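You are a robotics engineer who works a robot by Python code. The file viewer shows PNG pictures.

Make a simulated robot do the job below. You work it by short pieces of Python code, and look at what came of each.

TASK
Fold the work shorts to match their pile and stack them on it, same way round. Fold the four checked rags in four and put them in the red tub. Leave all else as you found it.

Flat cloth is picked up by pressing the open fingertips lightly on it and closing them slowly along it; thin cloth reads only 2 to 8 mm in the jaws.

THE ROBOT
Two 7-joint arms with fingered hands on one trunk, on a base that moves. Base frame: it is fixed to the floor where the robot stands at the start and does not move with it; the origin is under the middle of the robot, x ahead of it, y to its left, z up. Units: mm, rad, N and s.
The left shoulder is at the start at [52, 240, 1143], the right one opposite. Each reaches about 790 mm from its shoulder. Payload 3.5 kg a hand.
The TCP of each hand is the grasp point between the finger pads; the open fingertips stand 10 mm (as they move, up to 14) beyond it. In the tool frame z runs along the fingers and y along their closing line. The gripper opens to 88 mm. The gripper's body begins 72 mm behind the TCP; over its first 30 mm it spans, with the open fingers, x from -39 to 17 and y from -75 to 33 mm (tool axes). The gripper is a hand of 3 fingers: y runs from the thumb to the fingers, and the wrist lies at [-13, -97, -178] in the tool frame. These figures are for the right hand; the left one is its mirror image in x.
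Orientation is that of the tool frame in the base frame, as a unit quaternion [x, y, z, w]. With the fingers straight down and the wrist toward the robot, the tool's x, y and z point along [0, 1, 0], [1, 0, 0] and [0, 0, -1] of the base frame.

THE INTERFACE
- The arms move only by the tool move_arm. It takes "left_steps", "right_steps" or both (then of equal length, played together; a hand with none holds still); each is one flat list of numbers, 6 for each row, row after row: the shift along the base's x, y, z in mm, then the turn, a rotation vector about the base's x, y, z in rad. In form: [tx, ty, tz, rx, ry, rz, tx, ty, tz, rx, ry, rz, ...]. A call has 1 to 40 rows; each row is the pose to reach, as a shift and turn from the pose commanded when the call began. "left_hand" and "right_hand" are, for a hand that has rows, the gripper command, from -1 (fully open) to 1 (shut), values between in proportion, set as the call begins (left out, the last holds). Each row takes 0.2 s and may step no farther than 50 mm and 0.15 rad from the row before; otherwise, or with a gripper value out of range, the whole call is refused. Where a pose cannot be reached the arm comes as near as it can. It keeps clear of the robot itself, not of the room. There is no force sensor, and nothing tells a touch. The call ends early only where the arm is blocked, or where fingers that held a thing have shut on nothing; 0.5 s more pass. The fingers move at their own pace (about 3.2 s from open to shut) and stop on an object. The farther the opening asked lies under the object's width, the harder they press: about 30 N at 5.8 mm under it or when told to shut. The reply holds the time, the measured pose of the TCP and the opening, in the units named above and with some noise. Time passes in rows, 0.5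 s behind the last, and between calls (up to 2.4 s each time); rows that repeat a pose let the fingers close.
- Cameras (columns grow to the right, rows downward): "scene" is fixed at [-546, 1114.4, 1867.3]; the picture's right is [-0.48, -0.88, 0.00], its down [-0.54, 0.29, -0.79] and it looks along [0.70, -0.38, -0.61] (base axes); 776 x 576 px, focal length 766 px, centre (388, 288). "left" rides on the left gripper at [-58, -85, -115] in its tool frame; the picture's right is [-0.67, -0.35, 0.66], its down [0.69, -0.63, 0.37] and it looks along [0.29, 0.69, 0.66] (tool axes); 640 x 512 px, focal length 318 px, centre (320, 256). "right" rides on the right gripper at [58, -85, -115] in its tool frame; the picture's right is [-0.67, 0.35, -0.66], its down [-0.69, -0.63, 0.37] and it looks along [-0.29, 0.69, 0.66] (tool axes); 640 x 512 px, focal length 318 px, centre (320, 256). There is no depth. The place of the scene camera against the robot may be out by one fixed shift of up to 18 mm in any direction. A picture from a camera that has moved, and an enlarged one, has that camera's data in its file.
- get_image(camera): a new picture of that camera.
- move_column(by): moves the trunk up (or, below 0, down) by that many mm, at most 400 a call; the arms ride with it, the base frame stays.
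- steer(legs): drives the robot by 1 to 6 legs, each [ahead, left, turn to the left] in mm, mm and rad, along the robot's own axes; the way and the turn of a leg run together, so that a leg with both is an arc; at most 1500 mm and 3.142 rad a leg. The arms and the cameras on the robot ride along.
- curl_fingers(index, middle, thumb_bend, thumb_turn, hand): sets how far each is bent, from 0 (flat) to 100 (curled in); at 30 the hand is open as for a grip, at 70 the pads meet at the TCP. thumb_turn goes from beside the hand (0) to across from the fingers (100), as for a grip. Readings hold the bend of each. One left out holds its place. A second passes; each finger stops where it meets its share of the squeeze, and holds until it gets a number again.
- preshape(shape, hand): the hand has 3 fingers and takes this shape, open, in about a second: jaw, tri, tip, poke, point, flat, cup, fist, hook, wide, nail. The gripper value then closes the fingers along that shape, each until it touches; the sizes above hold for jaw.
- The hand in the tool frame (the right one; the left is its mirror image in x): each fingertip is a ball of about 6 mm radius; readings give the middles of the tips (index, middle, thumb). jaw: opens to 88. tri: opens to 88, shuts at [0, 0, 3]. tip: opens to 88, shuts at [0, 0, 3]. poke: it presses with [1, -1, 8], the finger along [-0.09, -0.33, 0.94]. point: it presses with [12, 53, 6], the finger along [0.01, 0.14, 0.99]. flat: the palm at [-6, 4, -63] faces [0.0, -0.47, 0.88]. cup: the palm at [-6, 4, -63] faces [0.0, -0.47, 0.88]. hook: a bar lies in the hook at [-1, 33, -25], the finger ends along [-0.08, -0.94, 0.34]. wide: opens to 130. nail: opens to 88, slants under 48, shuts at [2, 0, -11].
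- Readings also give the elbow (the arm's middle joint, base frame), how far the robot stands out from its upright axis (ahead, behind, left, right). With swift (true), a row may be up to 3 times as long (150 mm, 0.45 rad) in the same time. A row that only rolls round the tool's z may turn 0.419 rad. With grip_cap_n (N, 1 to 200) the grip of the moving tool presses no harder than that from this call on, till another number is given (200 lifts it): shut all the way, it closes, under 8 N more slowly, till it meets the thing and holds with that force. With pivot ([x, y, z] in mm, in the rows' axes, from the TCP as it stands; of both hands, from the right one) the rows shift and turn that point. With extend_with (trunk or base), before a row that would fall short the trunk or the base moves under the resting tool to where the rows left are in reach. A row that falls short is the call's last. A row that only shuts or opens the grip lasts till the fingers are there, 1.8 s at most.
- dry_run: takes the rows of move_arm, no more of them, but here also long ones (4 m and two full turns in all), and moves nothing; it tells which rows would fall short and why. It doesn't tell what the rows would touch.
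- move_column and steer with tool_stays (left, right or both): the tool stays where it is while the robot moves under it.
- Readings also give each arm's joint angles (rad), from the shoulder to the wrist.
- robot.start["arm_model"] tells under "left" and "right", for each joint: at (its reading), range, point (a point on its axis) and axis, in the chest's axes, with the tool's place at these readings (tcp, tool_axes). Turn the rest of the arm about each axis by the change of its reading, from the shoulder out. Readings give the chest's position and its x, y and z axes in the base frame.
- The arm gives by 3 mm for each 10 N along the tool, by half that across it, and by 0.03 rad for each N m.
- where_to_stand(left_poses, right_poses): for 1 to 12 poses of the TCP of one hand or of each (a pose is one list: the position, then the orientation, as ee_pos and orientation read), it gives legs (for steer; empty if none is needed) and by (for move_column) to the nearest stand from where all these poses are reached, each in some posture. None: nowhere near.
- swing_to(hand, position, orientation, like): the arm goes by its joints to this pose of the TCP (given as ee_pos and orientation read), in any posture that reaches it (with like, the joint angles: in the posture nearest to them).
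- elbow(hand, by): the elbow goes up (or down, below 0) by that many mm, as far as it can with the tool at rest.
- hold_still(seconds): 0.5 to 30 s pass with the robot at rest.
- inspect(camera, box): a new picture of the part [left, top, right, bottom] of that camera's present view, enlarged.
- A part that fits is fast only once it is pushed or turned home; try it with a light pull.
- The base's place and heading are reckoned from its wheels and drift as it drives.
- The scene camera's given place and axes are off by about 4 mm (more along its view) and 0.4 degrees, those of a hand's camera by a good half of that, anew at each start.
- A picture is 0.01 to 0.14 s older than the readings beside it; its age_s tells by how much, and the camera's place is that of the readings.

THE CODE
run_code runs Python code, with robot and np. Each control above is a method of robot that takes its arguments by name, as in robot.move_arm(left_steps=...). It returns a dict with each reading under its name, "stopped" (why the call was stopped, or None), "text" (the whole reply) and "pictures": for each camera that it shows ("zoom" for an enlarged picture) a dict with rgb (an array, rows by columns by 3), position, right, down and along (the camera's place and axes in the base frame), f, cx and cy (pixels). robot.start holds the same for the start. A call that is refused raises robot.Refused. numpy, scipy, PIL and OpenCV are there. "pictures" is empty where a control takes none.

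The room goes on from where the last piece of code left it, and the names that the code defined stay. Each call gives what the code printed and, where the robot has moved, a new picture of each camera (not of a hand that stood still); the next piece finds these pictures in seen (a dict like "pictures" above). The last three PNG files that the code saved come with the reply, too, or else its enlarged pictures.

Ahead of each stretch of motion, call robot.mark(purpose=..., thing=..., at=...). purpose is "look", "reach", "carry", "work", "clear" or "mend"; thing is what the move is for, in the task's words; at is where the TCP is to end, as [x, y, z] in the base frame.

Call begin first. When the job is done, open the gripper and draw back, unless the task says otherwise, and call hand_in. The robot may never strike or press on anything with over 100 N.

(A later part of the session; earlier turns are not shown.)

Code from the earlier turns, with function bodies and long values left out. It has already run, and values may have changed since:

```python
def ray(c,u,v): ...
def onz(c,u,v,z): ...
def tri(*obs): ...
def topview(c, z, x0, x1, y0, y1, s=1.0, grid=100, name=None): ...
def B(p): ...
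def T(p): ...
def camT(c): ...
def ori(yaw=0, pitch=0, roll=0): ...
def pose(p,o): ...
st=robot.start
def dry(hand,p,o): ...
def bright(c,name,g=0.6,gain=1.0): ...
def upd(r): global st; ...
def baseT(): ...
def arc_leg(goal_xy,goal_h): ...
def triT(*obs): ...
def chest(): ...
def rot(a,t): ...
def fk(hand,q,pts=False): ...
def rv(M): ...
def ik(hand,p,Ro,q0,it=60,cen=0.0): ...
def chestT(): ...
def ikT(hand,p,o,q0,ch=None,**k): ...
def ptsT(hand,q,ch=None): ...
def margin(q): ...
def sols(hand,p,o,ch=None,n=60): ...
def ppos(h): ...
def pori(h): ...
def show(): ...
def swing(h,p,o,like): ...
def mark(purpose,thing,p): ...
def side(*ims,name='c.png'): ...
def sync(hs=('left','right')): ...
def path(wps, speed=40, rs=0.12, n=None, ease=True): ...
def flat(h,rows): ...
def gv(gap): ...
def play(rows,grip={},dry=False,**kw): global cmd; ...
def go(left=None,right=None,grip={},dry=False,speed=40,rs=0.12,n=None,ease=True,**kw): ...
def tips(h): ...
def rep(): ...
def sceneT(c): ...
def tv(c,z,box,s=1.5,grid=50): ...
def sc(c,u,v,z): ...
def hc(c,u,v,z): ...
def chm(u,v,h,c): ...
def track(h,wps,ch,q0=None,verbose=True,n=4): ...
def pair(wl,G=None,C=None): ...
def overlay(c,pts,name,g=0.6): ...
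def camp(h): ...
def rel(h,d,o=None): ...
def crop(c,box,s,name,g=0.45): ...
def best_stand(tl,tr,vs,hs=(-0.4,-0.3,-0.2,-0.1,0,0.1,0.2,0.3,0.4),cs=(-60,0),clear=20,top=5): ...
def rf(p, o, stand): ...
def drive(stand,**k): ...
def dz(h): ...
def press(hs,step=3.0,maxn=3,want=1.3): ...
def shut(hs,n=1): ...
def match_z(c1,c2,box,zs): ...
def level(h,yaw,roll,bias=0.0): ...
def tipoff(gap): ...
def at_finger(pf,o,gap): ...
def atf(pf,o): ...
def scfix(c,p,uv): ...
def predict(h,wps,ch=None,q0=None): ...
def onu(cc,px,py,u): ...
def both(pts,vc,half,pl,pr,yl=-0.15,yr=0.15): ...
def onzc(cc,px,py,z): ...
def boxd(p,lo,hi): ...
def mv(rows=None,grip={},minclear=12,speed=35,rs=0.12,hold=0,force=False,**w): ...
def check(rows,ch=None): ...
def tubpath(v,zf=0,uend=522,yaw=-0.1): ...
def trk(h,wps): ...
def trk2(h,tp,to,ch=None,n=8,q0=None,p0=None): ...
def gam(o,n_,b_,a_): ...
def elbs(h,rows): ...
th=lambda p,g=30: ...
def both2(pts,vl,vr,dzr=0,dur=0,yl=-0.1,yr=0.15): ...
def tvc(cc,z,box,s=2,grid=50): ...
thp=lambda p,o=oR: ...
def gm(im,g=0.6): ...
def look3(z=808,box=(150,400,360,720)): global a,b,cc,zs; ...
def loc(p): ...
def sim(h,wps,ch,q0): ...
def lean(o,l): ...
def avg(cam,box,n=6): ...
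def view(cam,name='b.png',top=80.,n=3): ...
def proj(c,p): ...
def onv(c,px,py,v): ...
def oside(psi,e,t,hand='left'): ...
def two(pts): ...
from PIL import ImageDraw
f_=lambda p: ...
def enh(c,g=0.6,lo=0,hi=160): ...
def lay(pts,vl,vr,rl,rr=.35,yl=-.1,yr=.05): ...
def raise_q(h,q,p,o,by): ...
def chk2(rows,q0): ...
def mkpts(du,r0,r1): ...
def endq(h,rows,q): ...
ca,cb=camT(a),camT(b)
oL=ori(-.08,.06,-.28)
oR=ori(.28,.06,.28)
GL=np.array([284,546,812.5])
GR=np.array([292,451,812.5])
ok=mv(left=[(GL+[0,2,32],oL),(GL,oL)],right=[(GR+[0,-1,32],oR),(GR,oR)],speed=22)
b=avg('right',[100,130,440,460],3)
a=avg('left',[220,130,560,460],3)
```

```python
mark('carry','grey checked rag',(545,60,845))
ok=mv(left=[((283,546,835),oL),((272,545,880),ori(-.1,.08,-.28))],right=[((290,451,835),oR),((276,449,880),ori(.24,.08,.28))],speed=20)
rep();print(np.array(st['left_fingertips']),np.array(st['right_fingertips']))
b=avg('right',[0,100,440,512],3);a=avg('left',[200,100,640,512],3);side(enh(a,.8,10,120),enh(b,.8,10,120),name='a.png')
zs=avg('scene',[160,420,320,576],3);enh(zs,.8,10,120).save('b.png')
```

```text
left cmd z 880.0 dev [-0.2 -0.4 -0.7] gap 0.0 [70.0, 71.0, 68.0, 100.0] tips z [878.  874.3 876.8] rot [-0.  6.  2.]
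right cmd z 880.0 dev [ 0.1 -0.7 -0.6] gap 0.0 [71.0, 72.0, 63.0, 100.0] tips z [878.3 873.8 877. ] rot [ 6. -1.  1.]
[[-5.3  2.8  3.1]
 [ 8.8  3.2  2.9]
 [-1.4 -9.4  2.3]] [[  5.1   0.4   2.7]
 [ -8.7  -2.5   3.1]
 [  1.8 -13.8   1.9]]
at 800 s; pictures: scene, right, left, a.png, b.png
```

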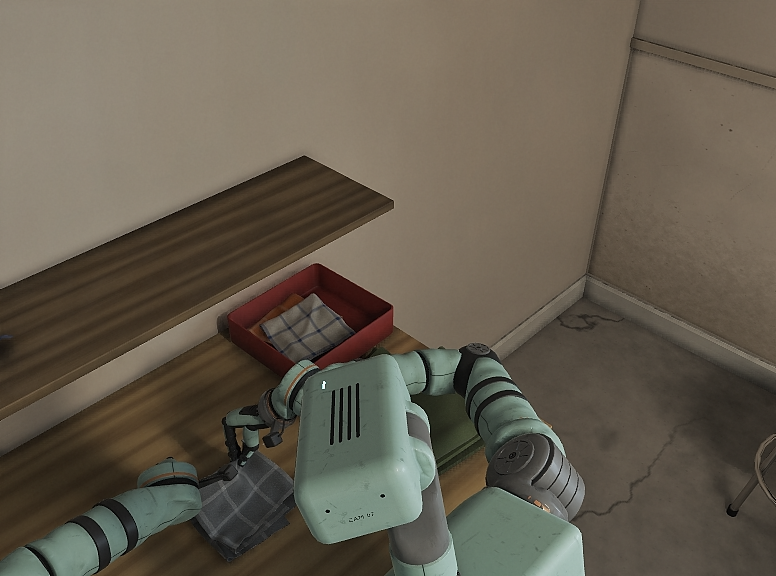

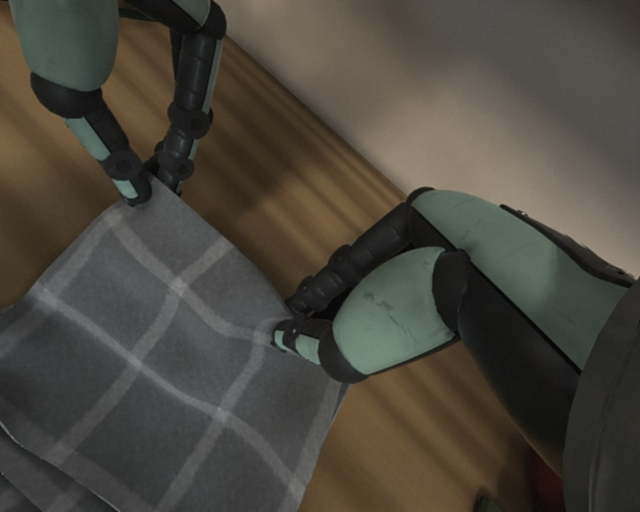

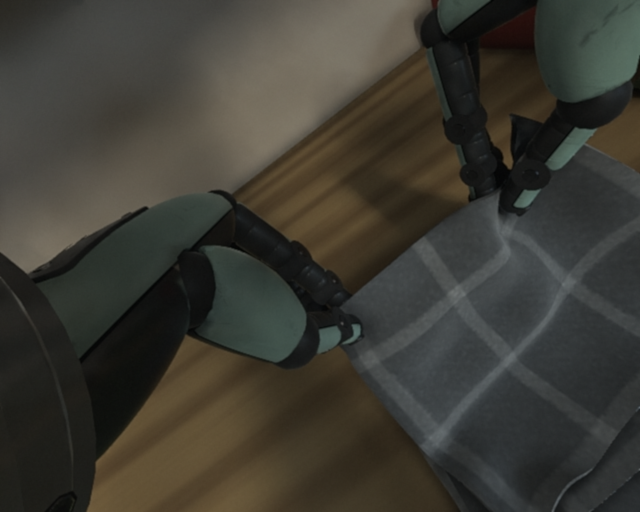

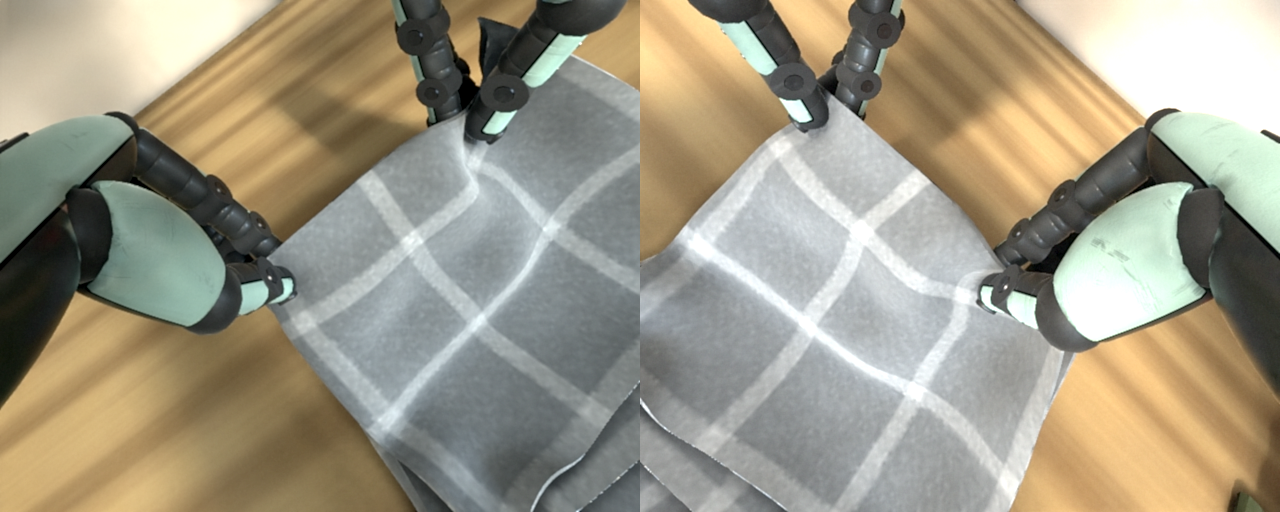

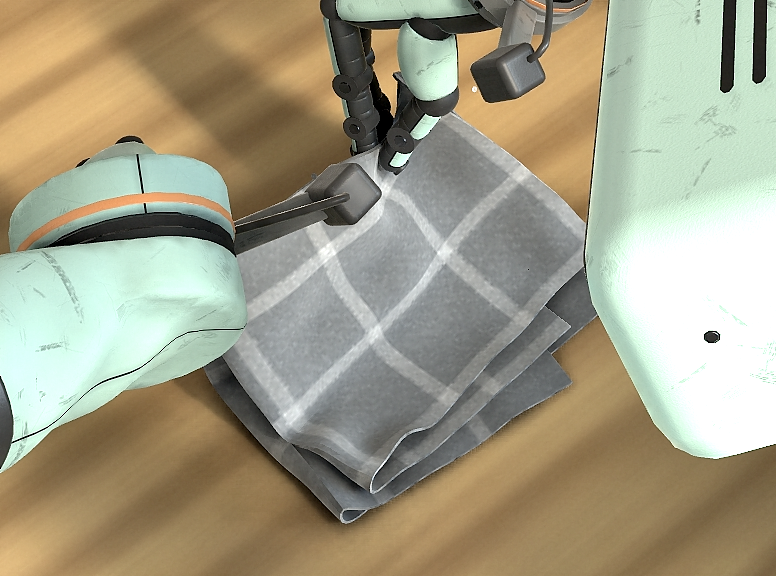

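```python
ok=mv(left=[((250,545,940),ori(-.13,.12,-.28)),((235,545,1025),ori(-.18,.2,-.28))],right=[((252,449,940),ori(.21,.12,.28)),((235,449,1025),ori(.18,.2,.28))],speed=30)
rep();print(np.array(st['left_fingertips']),np.array(st['right_fingertips']))
zs=avg('scene',[140,380,320,576],3);enh(zs,.8,10,120).save('b.png')
def tubw(h,v,yaw,roll):
    return [([u,v,z],ori(yaw,p,roll)) for u,z,p in [(270,1025,.3),(360,990,.5),(430,940,.5),(500,910,.42),(555,898,.38),(548,836,.3)]]
for bv,hd,c in ((150,0,-110),(190,-.08,-120),(220,-.1,-140)):
    print('==',bv,hd,c);ch=chm(-278,bv,hd,c)
    sim('left',tubw('left',180,-.18,-.28),ch,st['left_joint angles']);sim('right',tubw('right',84,.18,.28),ch,st['right_joint angles'])
```

```text
left cmd z 1025.0 dev [-0.4 -0.4 -0.6] gap 0.0 [70.0, 71.0, 68.0, 100.0] tips z [1023.5 1019.9 1020.8] rot [-5.  2.  2.]
right cmd z 1025.0 dev [ 0.1 -0.2 -0.1] gap 0.0 [71.0, 72.0, 63.0, 100.0] tips z [1023.8 1019.1 1021.6] rot [5. 2. 1.]
[[-5.3  2.8  3.1]
 [ 8.8  3.2  2.9]
 [-1.4 -9.4  2.3]] [[  5.1   0.4   2.7]
 [ -8.7  -2.5   3.1]
 [  2.  -12.    1.6]]
== 150 0 -110
[ 270.  180. 1025.] err 0.1 0.0 q4 2.13 marg 0.39 elb [  70.  544. 1160.] (71, 'knuckle', 'shelf')
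[360. 180. 990.] err 0.0 0.0 q4 1.94 marg 0.58 elb [  98.  535. 1108.] (27, 'back', 'shelf')
[430. 180. 940.] err 0.0 0.0 q4 1.64 marg 0.88 elb [ 121.  508. 1072.] (53, 'back', 'shelf')
[500. 180. 910.] err 0.0 0.0 q4 1.18 marg 0.97 elb [ 141.  452. 1070.] (24, 'wrist', 'shelf')
[555. 180. 898.] err 0.1 0.0 q4 0.59 marg 0.56 elb [ 152.  376. 1043.] (28, 'wrist', 'shelf')
[548. 180. 836.] err 0.1 0.0 q4 0.46 marg 0.42 elb [ 150.  358. 1007.] (50, 'cam', 'tub')
[ 270.   84. 1025.] err 0.0 0.0 q4 2.15 marg 0.37 elb [  94. -262. 1043.] (71, 'knuckle', 'shelf')
[360.  84. 990.] err 0.0 0.0 q4 1.95 marg 0.56 elb [ 100. -246.  976.] (27, 'back', 'shelf')
[430.  84. 940.] err 0.0 0.0 q4 1.66 marg 0.86 elb [ 109. -220.  951.] (53, 'back', 'shelf')
[500.  84. 910.] err 0.0 0.0 q4 1.21 marg 1.08 elb [ 132. -173.  966.] (24, 'wrist', 'shelf')
[555.  84. 898.] err 0.1 0.0 q4 0.67 marg 0.63 elb [ 149. -105.  992.] (27, 'wrist', 'shelf')
[548.  84. 836.] err 0.0 0.0 q4 0.56 marg 0.53 elb [146. -91. 972.] (50, 'wrist', 'tub')
== 190 -0.08 -120
[ 270.  180. 1025.] err 0.0 0.0 q4 2.14 marg 0.37 elb [ 102.  550. 1159.] (71, 'knuckle', 'shelf')
[360. 180. 990.] err 0.0 0.0 q4 1.98 marg 0.53 elb [ 128.  545. 1107.] (27, 'back', 'shelf')
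[430. 180. 940.] err 0.0 0.0 q4 1.71 marg 0.81 elb [ 148.  524. 1071.] (53, 'back', 'shelf')
[500. 180. 910.] err 0.0 0.0 q4 1.29 marg 1.01 elb [ 164.  478. 1063.] (24, 'wrist', 'shelf')
[555. 180. 898.] err 0.1 0.0 q4 0.82 marg 0.78 elb [ 174.  418. 1050.] (27, 'wrist', 'shelf')
[548. 180. 836.] err 0.0 0.0 q4 0.75 marg 0.72 elb [ 175.  409. 1019.] (50, 'cam', 'tub')
[ 270.   84. 1025.] err 0.0 0.0 q4 2.1 marg 0.41 elb [  67. -249. 1030.] (71, 'knuckle', 'shelf')
[360.  84. 990.] err 0.0 0.0 q4 1.91 marg 0.61 elb [  78. -228.  963.] (27, 'back', 'shelf')
[430.  84. 940.] err 0.0 0.0 q4 1.61 marg 0.91 elb [  91. -198.  938.] (53, 'back', 'shelf')
[500.  84. 910.] err 0.0 0.0 q4 1.14 marg 1.03 elb [ 117. -148.  955.] (24, 'wrist', 'shelf')
[555.  84. 898.] err 0.0 0.0 q4 0.49 marg 0.46 elb [137. -65. 993.] (27, 'wrist', 'shelf')
[548.  84. 836.] err 0.1 0.0 q4 0.34 marg 0.3 elb [135. -45. 979.] (50, 'wrist', 'tub')
== 220 -0.1 -140
[ 270.  180. 1025.] err 0.0 0.0 q4 2.1 marg 0.41 elb [ 122.  552. 1148.] (71, 'knuckle', 'shelf')
[360. 180. 990.] err 0.0 0.0 q4 1.97 marg 0.54 elb [ 148.  551. 1096.] (27, 'back', 'shelf')
[430. 180. 940.] err 0.0 0.0 q4 1.72 marg 0.79 elb [ 167.  534. 1058.] (53, 'back', 'shelf')
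[500. 180. 910.] err 0.0 0.0 q4 1.33 marg 0.96 elb [ 180.  494. 1046.] (24, 'wrist', 'shelf')
[555. 180. 898.] err 0.0 0.0 q4 0.89 marg 0.86 elb [ 188.  442. 1032.] (27, 'wrist', 'shelf')
[548. 180. 836.] err 0.1 0.0 q4 0.86 marg 0.83 elb [ 191.  436. 1005.] (50, 'cam', 'tub')
[ 270.   84. 1025.] err 0.0 0.0 q4 2.09 marg 0.43 elb [  58. -238. 1016.] (71, 'knuckle', 'shelf')
[360.  84. 990.] err 0.0 0.0 q4 1.92 marg 0.59 elb [  75. -216.  947.] (27, 'back', 'shelf')
[430.  84. 940.] err 0.0 0.0 q4 1.64 marg 0.88 elb [  90. -186.  918.] (53, 'back', 'shelf')
[500.  84. 910.] err 0.0 0.0 q4 1.19 marg 1.07 elb [ 118. -137.  933.] (24, 'wrist', 'shelf')
[555.  84. 898.] err 0.1 0.0 q4 0.63 marg 0.59 elb [141. -67. 967.] (27, 'wrist', 'shelf')
[548.  84. 836.] err 0.0 0.0 q4 0.58 marg 0.54 elb [139. -61. 945.] (31, 'elbow', 'pile')
at 804 s; pictures: scene, right, left, b.png
```

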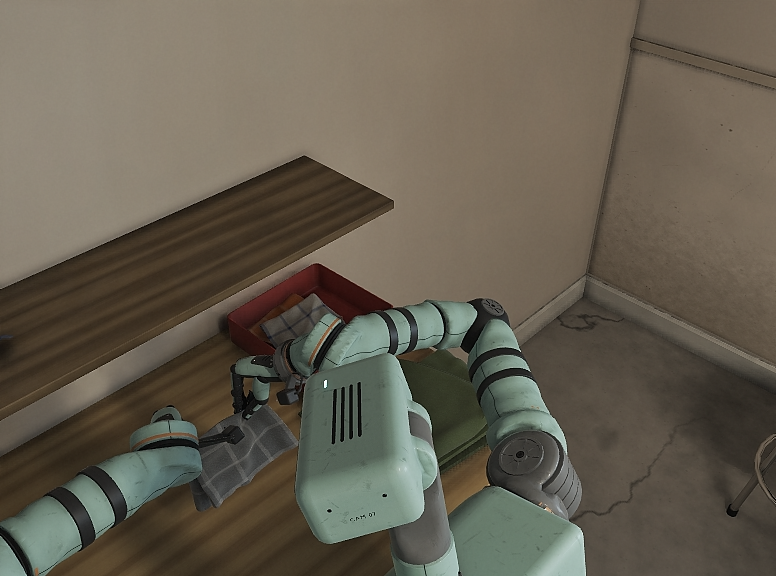

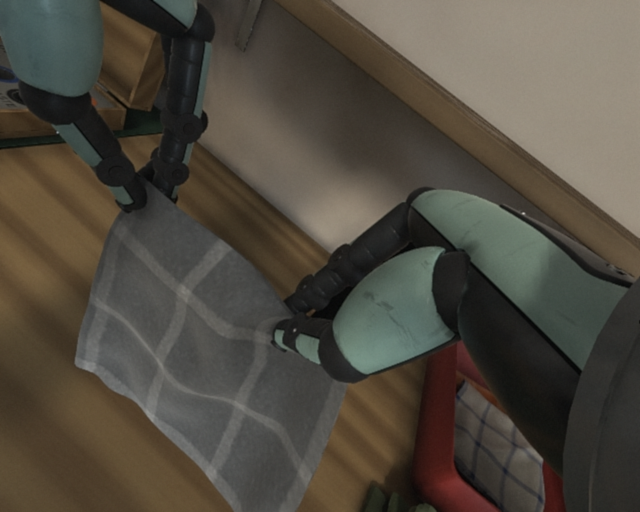

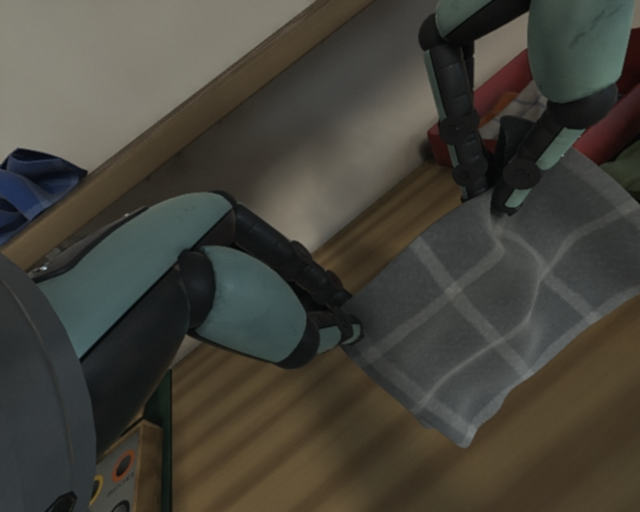

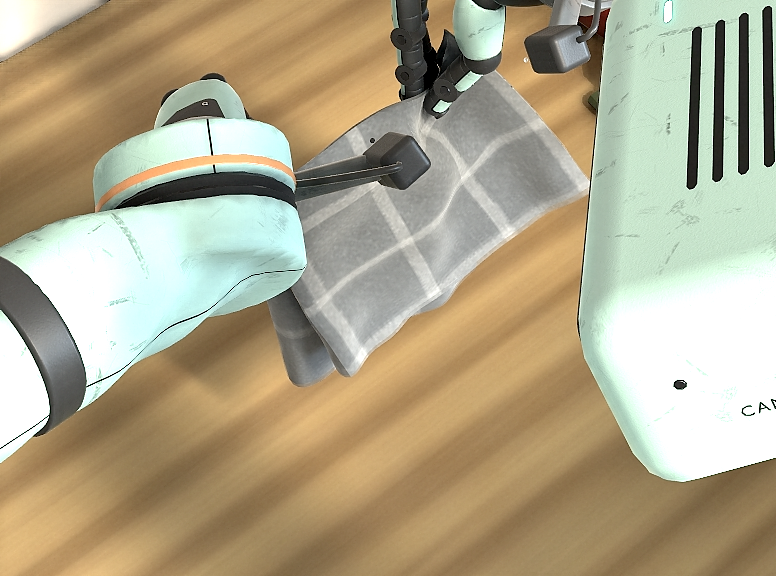

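```python
mark('carry','grey checked rag',(548,84,838))
ok=mv(left=[((245,545,1055),ori(-.18,.3,-.28))],right=[((245,448,1055),ori(.18,.3,.28))],speed=25)
if ok:
    r=drive((-276,165,0));print(r.get('stopped'),[ (k,r[k]) for k in r if 'base' in k]);
    r=upd(robot.move_column(by=-48,tool_stays='both'));sync();print(r.get('stopped'))
    rep();print(ppos('left').round(),ppos('right').round(),chestT()[0].round())
    b=avg('right',[200,200,640,512],3);a=avg('left',[100,100,640,512],3);side(enh(a,.8,5,100),enh(b,.8,5,100),name='a.png')
```

```text
None []
None
left cmd z 1055.6 dev [0. 0. 0.] gap 0.0 [70.0, 71.0, 68.0, 100.0] tips z [1055.  1051.5 1051.1] rot [0. 0. 0.]
right cmd z 1055.7 dev [0. 0. 0.] gap 0.0 [71.0, 72.0, 64.0, 100.0] tips z [1054.5 1049.8 1051.2] rot [0. 0. 0.]
[ 254.  186. 1056.] [ 253.   90. 1056.] [-209.  171. 1021.]
at 813 s; pictures: scene, right, left, a.png
```

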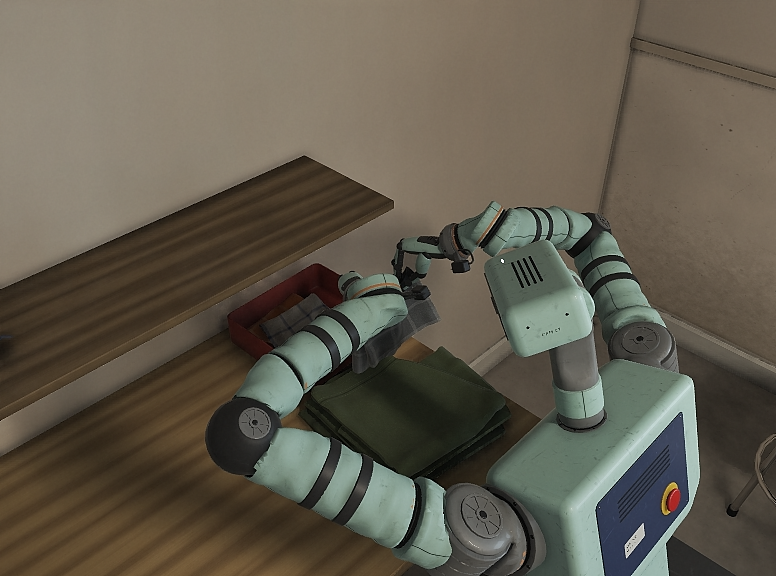

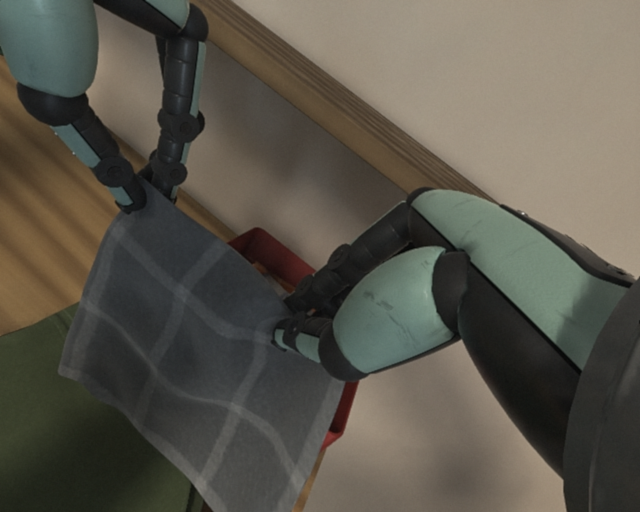

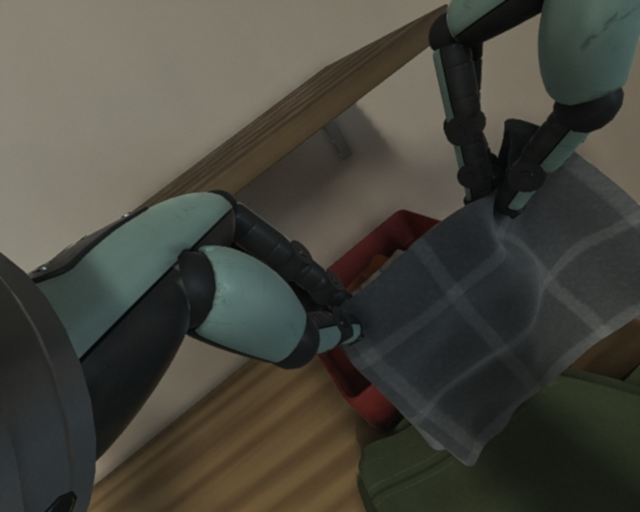

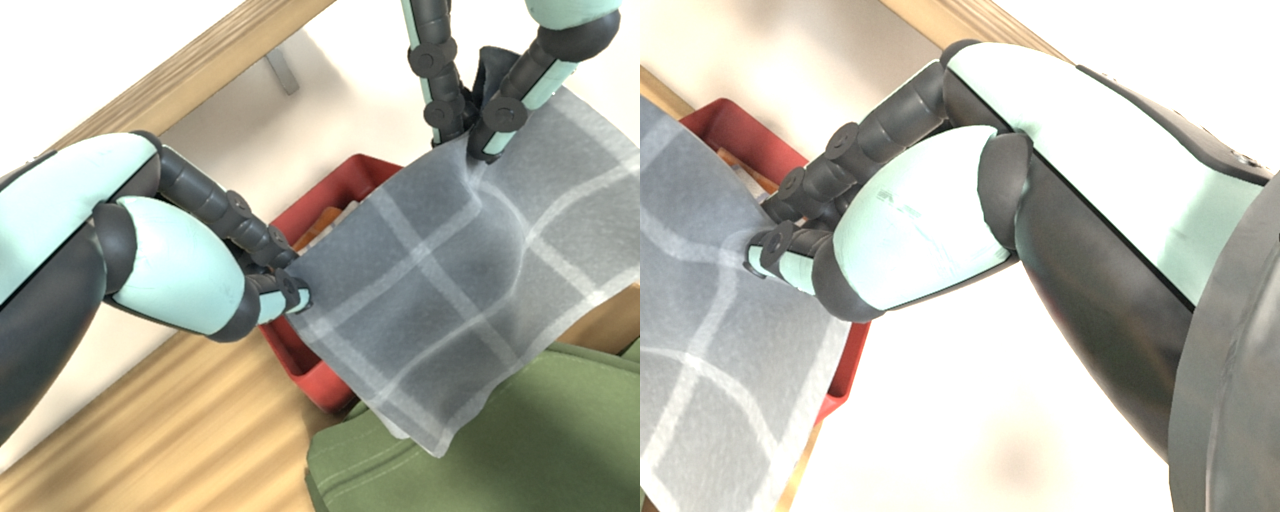

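```python
a0=robot.get_image(camera='left')['pictures']['left'];b0=robot.get_image(camera='right')['pictures']['right']
ca,cb=camT(a0),camT(b0)
print('far-left',tri((ca,401,209),(cb,258,227)))
print('L cam on z861',onz(ca,401,209,861).round(),onz(ca,380,428,861).round(),onz(ca,322,355,861).round())
print('R cam on z861',onz(cb,258,227,861).round(),onz(cb,343,433,861).round(),onz(cb,357,385,861).round())
for c_,nm in ((a0,'a.png'),(b0,'b.png')):
    I=enh(c_,.7,5,110).resize((960,768));d=ImageDraw.Draw(I);cc_=camT(c_)
    P=[(362,-10),(608,-10),(608,227),(362,227),(362,-10)]
    d.line([tuple(1.5*np.array(proj(cc_,(u,v,861)))) for u,v in P],fill='cyan')
    P=[(420,25),(578,25),(578,207),(420,207),(420,25)]
    d.line([tuple(1.5*np.array(proj(cc_,(u,v,822)))) for u,v in P],fill='yellow');I.save(nm)
```

```text
far-left (array([ 253.4,  131.9, 1077.2]), [0.9, 0.9])
L cam on z861 [611. -25. 861.] [324. 220. 861.] [452. 232. 861.]
R cam on z861 [608. 246. 861.] [381. -25. 861.] [455. -23. 861.]
at 813 s; pictures: a.png, b.png
```

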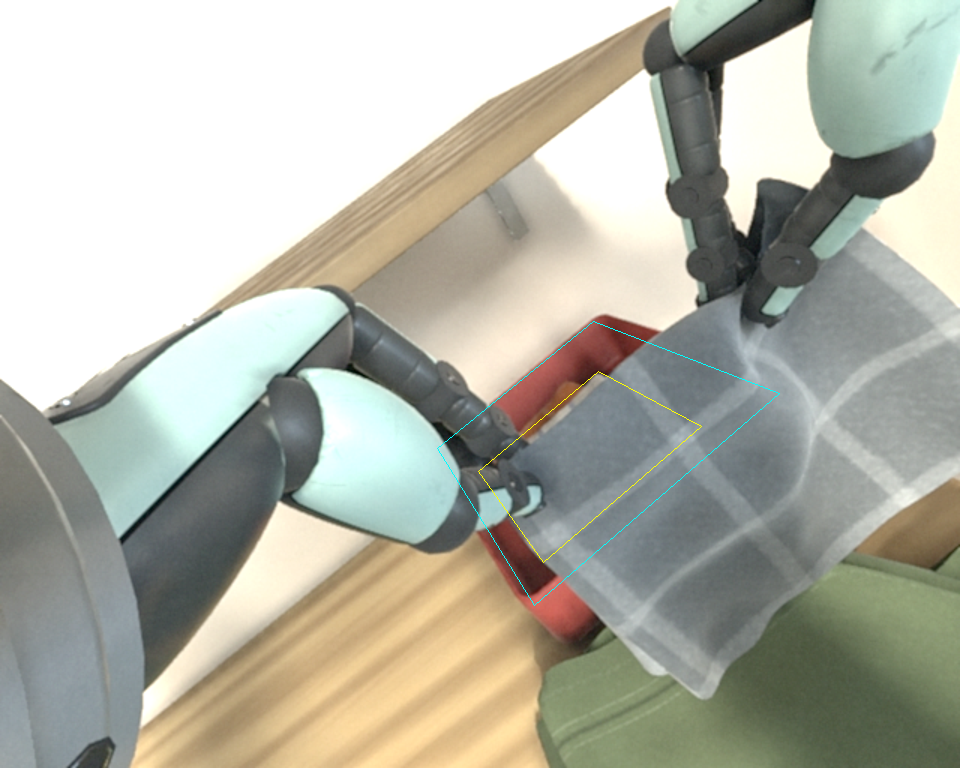

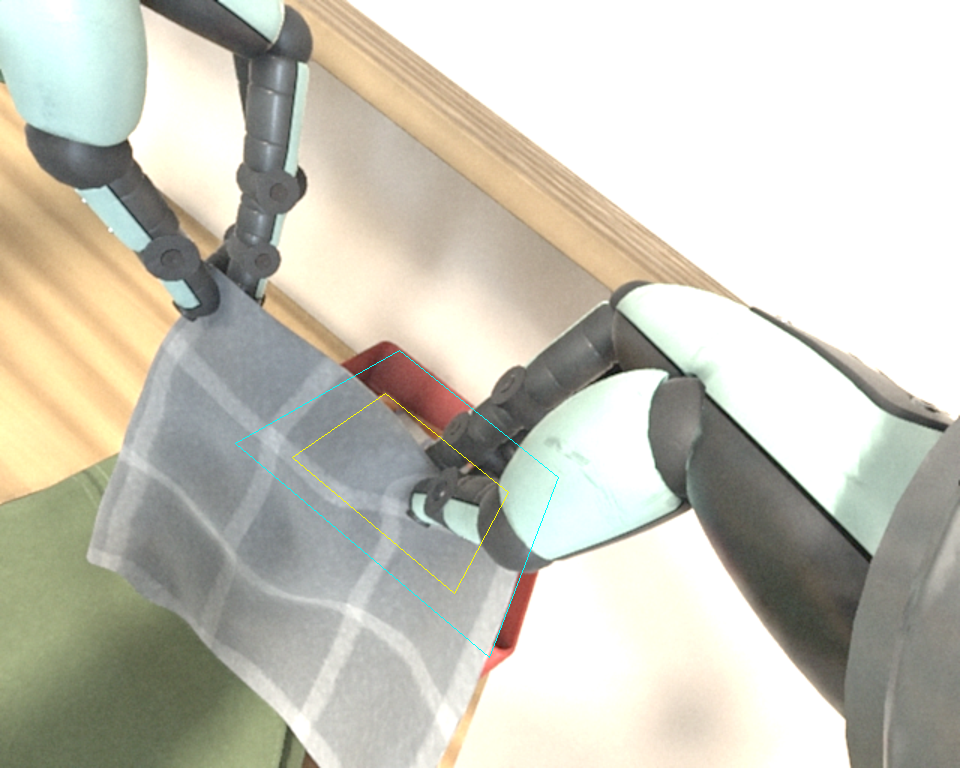

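```python
zs=avg('scene',[330,220,490,390],5);enh(zs,.7,5,90).save('a.png')
al=avg('left',[380,380,520,490],5);enh(al,.7,5,100).save('b.png')
print(tips('right').round())
```

```text
[[ 252.   96. 1055.]
 [ 253.   82. 1050.]
 [ 241.   90. 1051.]]
at 813 s; pictures: a.png, b.png
```

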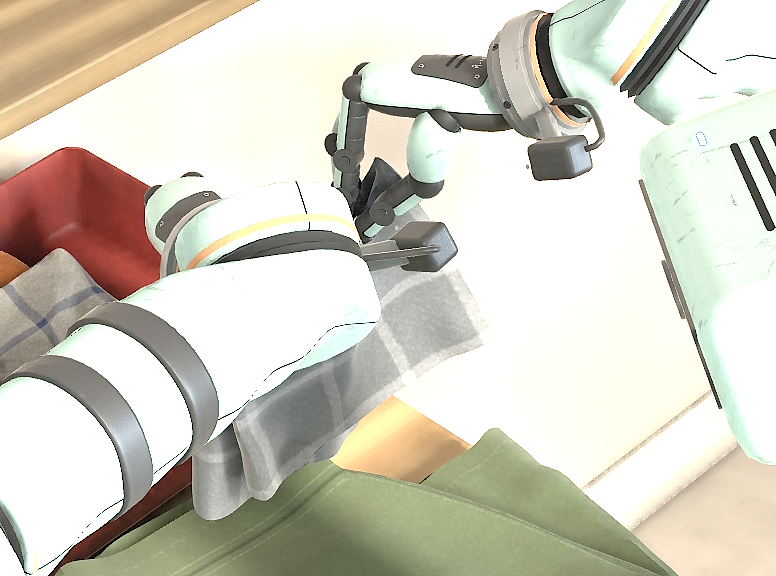

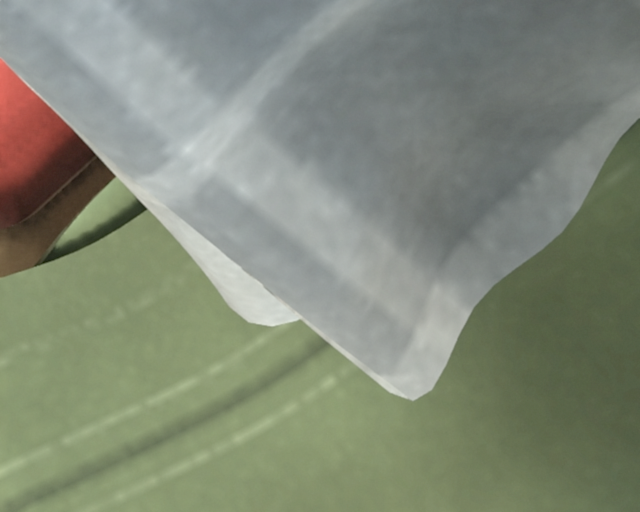

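```python
tp=tips('right');cS,e=scfix(zs,tp[2],(368,228));print(e.round(1));cl_=camT(al)
print('bottom page left corner',tri((cS,208,517),(cl_,262,323)))
print('top page left corner',tri((cS,261,499),(cl_,412,398)))
print('top page right corner',tri((cS,487,338),(ca,640,288))) 
```

```text
[-2.7 -5.4  2.6]
bottom page left corner (array([260. , 189.5, 898.3]), [1.3, 1.3])
top page left corner (array([227.7, 180. , 926.9]), [1.7, 1.7])
top page right corner (array([229.2,  16. , 935.2]), [8.6, 8.6])
at 813 s; pictures: none, as the robot has not moved
```

```python
def two(pts,vl=188,vr=91):
    return dict(left=[([u,vl,z],ori(-.18,p,-.28)) for u,z,p in pts],right=[([u,vr,z],ori(.18,p,.28)) for u,z,p in pts])
P=[(295,1040,.42),(335,1015,.55),(375,990,.62),(425,970,.62),(480,952,.6)]
rows=path(two(P),28);print(chk2(rows,{}))
ok=mv(rows,minclear=12)
rep();print(T(np.array(st['left_elbow'])).round(),T(np.array(st['right_elbow'])).round())
def both_views(name='a.png',top=70,n=3,boxl=[100,100,640,512],boxr=[0,100,540,512]):
    global a,b
    a=avg('left',boxl,n);b=avg('right',boxr,n);side(enh(a,.7,3,top),enh(b,.7,3,top),name=name)
both_views()
```

```text
([(21, 'left', 'back', 'shelf', 5), (21, 'right', 'back', 'shelf', 5)], {'left': (np.float64(1067.0), array([ 138.,  500., 1067.])), 'right': (np.float64(953.0), array([ 117., -190.,  958.]))}, {'left': (0.4, np.float64(0.0)), 'right': (0.36, np.float64(0.0))})
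[(21, 'left', 'back', 'shelf', 5), (21, 'right', 'back', 'shelf', 5)] every row is in reach
left  {'left': (array([ 1.88,  0.85, -1.47,  1.44,  0.69, -0.68,  1.75]), array([ 138.,  500., 1067.])), 'right': (array([ 1.45,  0.78, -0.76,  1.46,  0.86, -0.86,  1.11]), array([ 117., -190.,  958.]))}
left cmd z 952.0 dev [ 0.6 -0.5 -1. ] gap 0.0 [69.0, 71.0, 68.0, 100.0] tips z [951.3 949.3 944.1] rot [-3. -0. -0.]
right cmd z 952.0 dev [ 1.6 -0.2 -1.1] gap 0.0 [71.0, 72.0, 64.0, 100.0] tips z [950.  945.1 943.3] rot [-0. -3.  0.]
[ 137.  504. 1067.] [ 116. -191.  957.]
at 817 s; pictures: scene, right, left, a.png
```

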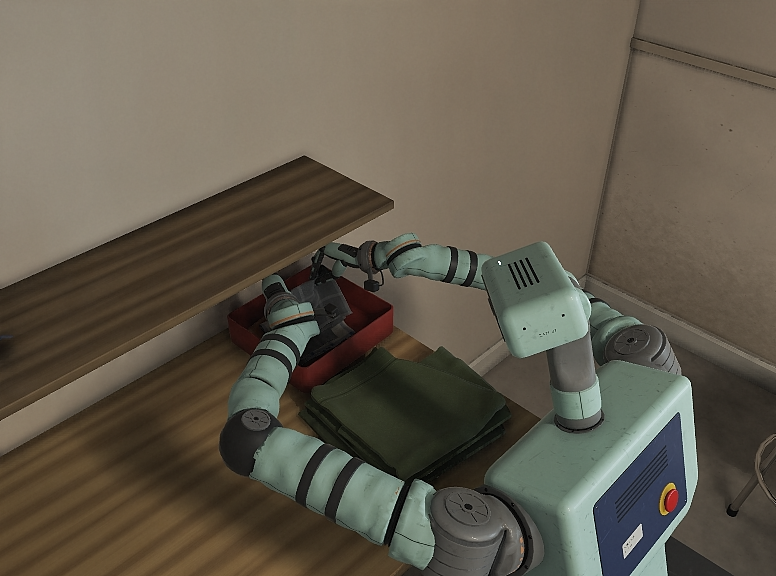

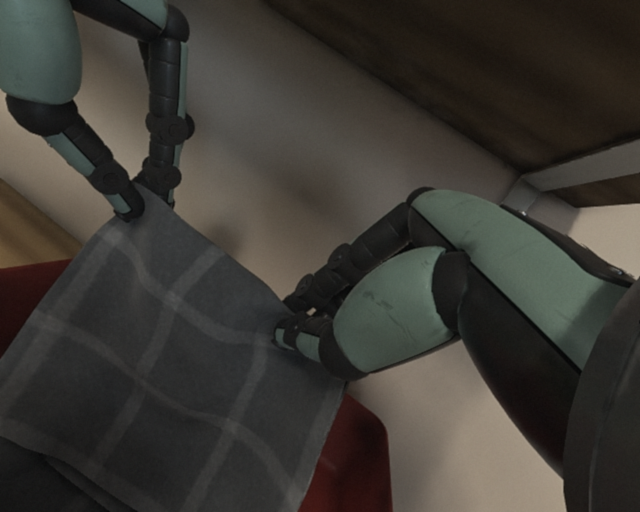

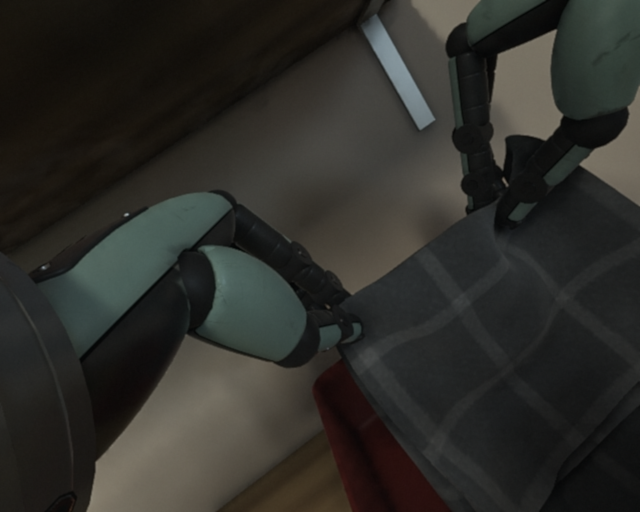

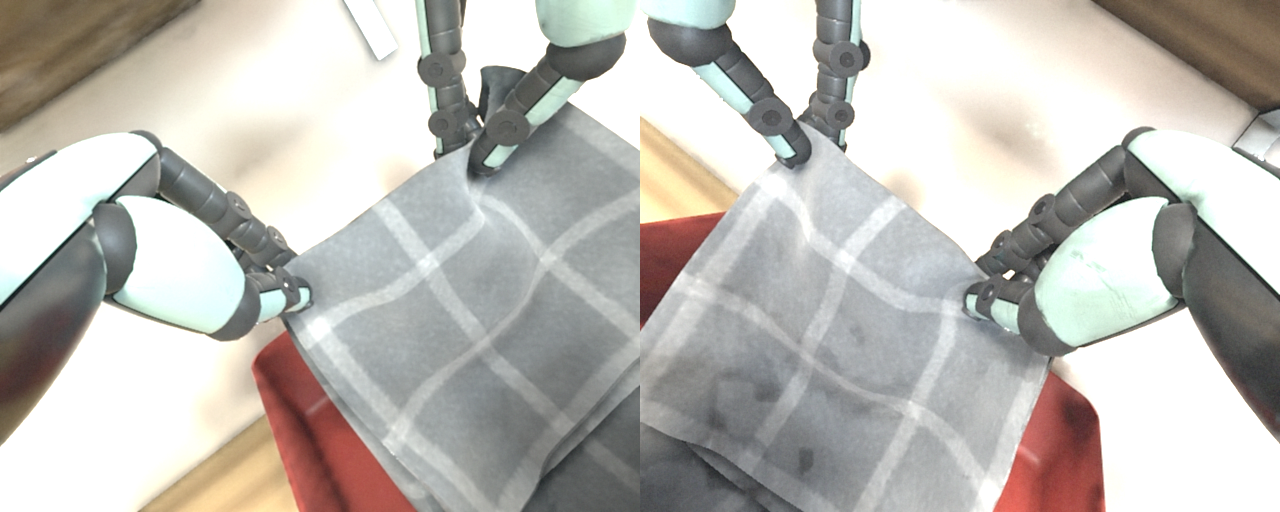

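```python
zs=avg('scene',[260,250,400,390],8);enh(zs,.6,3,90).save('b.png')
cS=sceneT(zs);cS['position']=cS['position']+np.array([0,-7,4])
I=gm(tvc(cS,822,(330,-40,620,260),2.5),.5);I.save('c.png')
```

```text
Traceback (most recent call last):
  File "code393", line 3, in <module>
    I=gm(tvc(cS,822,(330,-40,620,260),2.5),.5);I.save('c.png')
         ~~~^^^^^^^^^^^^^^^^^^^^^^^^^^^^^^
  File "code158", line 2, in tvc
    def tvc(cc,z,box,s=2,grid=50):return topview(cc,z,*box,s,grid=grid)
                                         ~~~~~~~^^^^^^^^^^^^^^^^^^^^^^^
  File "code4", line 14, in topview
    im=cv2.remap(np.ascontiguousarray(c['rgb']),np.nan_to_num(U,nan=-9).astype('f4'),np.nan_to_num(V,nan=-9).astype('f4'),cv2.INTER_LINEAR)
cv2.error: OpenCV(4.12.0) /io/opencv/modules/imgproc/src/imgwarp.cpp:1703: error: (-215:Assertion failed) !_map1.empty() in function 'remap'
at 817 s; pictures: b.png
```

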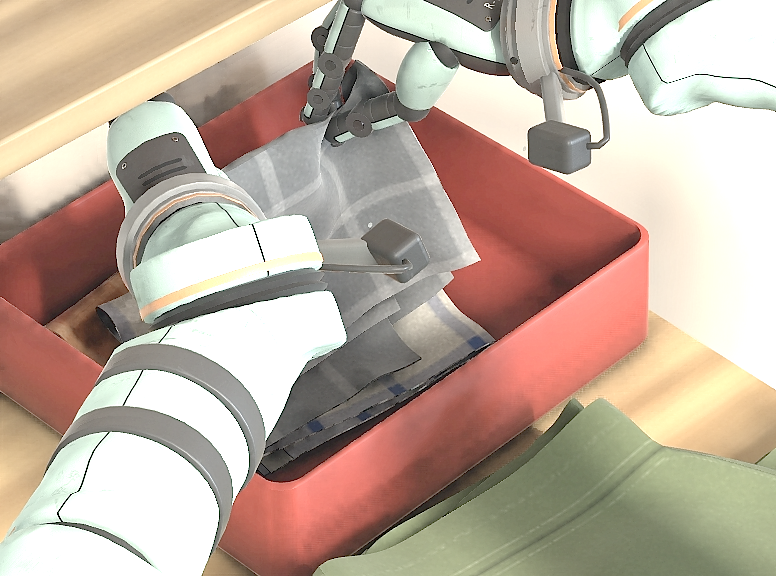

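```python
tp=tips('right');cS,e=scfix(zs,tp[2],(338,130));print(e.round(1))
for nm,(x,y,z) in dict(inner_bottom=(421,358,824),white_near_right=(495,340,818),white_near_left=(265,460,818),edge_left=(275,440,824),rim=(643,228,861),rim2=(275,482,861)).items():print(nm,onz(cS,x,y,z).round())
ca,cb=camT(a),camT(b)
print('top page edge',tri((ca,560,432),(cb,765-640,455)), )
print('top right corner',[onv(cS,480,260,v) for v in (20,35,50)])
print('inner top corner',[onv(cS,455,275,v) for v in (50,65,80)])
```

```text
[ -5.1 -10.9   3.6]
inner_bottom [423.  88. 824.]
white_near_right [412.  47. 818.]
white_near_left [425. 187. 818.]
edge_left [428. 179. 824.]
rim [385. -33. 861.]
rim2 [373. 221. 861.]
top page edge (array([459.2, 128.6, 832.4]), [2.0, 2.0])
top right corner [array([452.,  20., 831.]), array([435.,  35., 850.]), array([418.,  50., 869.])]
inner top corner [array([438.,  50., 847.]), array([420.,  65., 866.]), array([403.,  80., 885.])]
at 817 s; pictures: none, as the robot has not moved
```

```python
P=[(472,964,.58),(447,964,.55),(449,945,.5),(476,925,.45)]
rows=path(two(P,192,95),16);print(chk2(rows,{}))
ok=mv(rows,minclear=12)
rep();both_views(top=60)
zs=avg('scene',[260,250,400,390],8);enh(zs,.6,3,90).save('b.png')
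```

```text
([(25, 'left', 'wrist', 'shelf', 0), (25, 'right', 'wrist', 'shelf', 0)], {'left': (np.float64(1074.0), array([ 141.,  494., 1077.])), 'right': (np.float64(958.0), array([ 125., -182.,  961.]))}, {'left': (0.91, np.float64(0.0)), 'right': (0.89, np.float64(0.0))})
[(25, 'left', 'wrist', 'shelf', 0), (25, 'right', 'wrist', 'shelf', 0)] every row is in reach
left  {'left': (array([ 1.96,  0.85, -1.57,  1.4 ,  0.96, -0.65,  1.61]), array([ 141.,  494., 1077.])), 'right': (array([ 1.49,  0.77, -0.79,  1.42,  1.03, -0.98,  1.09]), array([ 125., -182.,  961.]))}
left cmd z 925.0 dev [ 0.8 -0.1 -1.2] gap 0.0 [69.0, 71.0, 68.0, 100.0] tips z [923.5 921.5 918.2] rot [-1.  1.  2.]
right cmd z 925.0 dev [ 1.3 -0.2 -0.9] gap 0.0 [71.0, 72.0, 64.0, 100.0] tips z [923.  918.1 918. ] rot [2. 1. 1.]
at 819 s; pictures: scene, right, left, a.png, b.png
```

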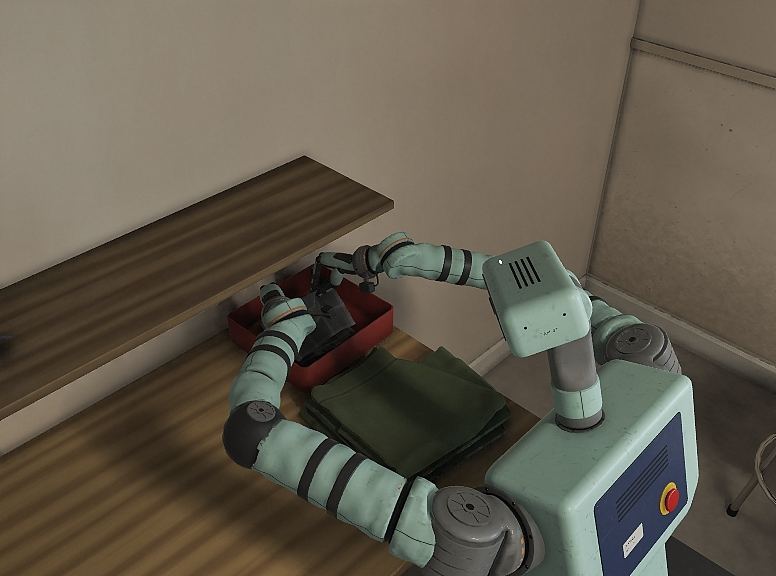

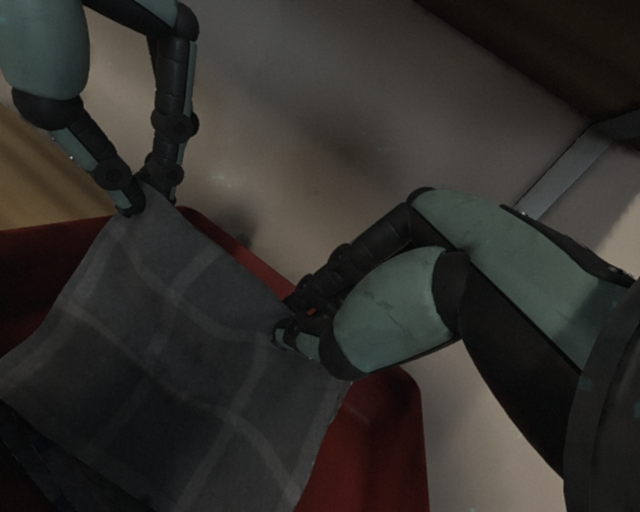

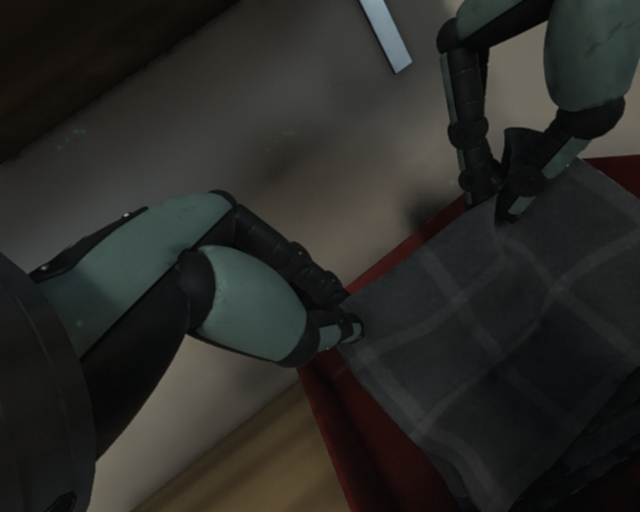

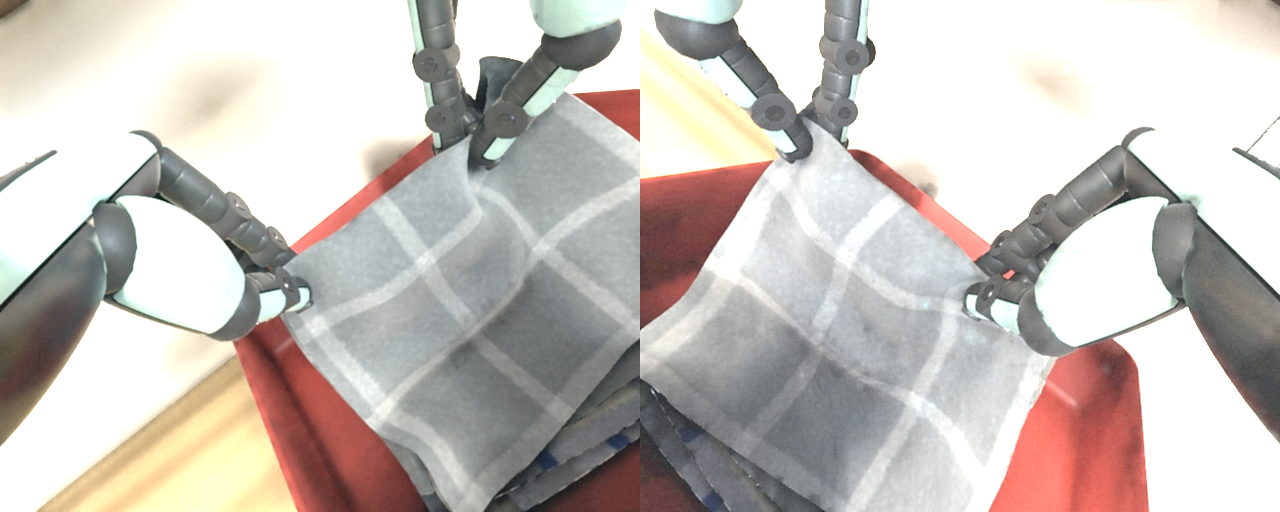

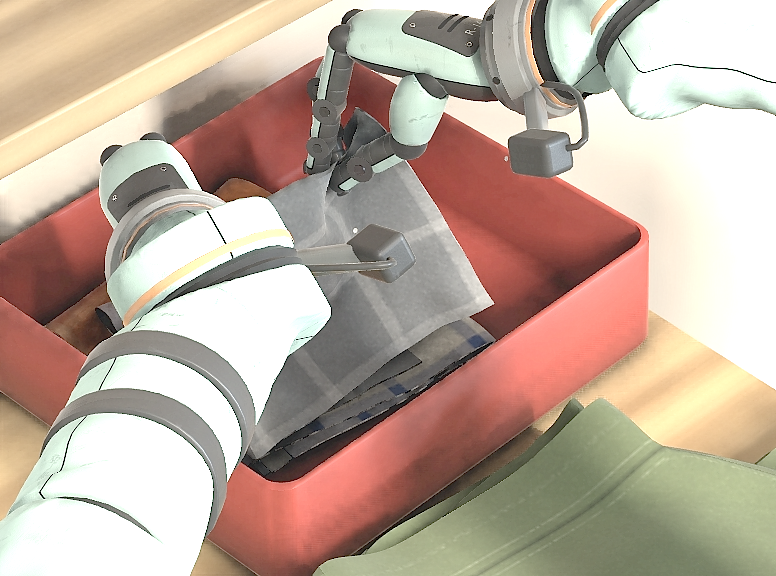

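```python
ca,cb=camT(a),camT(b)
e1_=tri((ca,566,420),(cb,120,447));print('top edge mid',e1_)
print('top left corner',onz(cS,255,458,832).round(),'top right',onz(cS,494,304,830).round())
P=[(502,900,.4),(527,872,.33),(545,846,.25)]
rows=path(two(P,193,96),18);print(chk2(rows,{}))
ok=mv(rows,minclear=12)
rep();both_views(top=50)
zs=avg('scene',[260,250,400,390],8);enh(zs,.6,3,90).save('b.png')
```

```text
top edge mid (array([436. , 132.6, 814.6]), [1.6, 1.6])
top left corner [418. 199. 832.] top right [422.  38. 830.]
([(25, 'left', 'wrist', 'shelf', 0), (25, 'right', 'wrist', 'shelf', 0)], {'left': (np.float64(1016.0), array([ 160.,  388., 1016.])), 'right': (np.float64(963.0), array([151., -80., 976.]))}, {'left': (0.52, np.float64(0.1)), 'right': (0.58, np.float64(0.1))})
[(25, 'left', 'wrist', 'shelf', 0), (25, 'right', 'wrist', 'shelf', 0)] every row is in reach
left  {'left': (array([ 1.85,  0.45, -1.51,  0.56,  1.84, -0.59,  0.57]), array([ 160.,  388., 1016.])), 'right': (array([ 1.66,  0.46, -0.84,  0.61,  1.39, -0.83,  0.49]), array([151., -80., 976.]))}
left cmd z 846.0 dev [ 0.2 -0.4 -0.9] gap 0.0 [69.0, 71.0, 68.0, 100.0] tips z [844.  842.2 841.1] rot [ 1.  4. -1.]
right cmd z 846.0 dev [ 0.8 -0.6 -1. ] gap 0.0 [71.0, 72.0, 64.0, 100.0] tips z [843.7 839.2 841.1] rot [0. 5. 3.]
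at 822 s; pictures: scene, right, left, a.png, b.png
```

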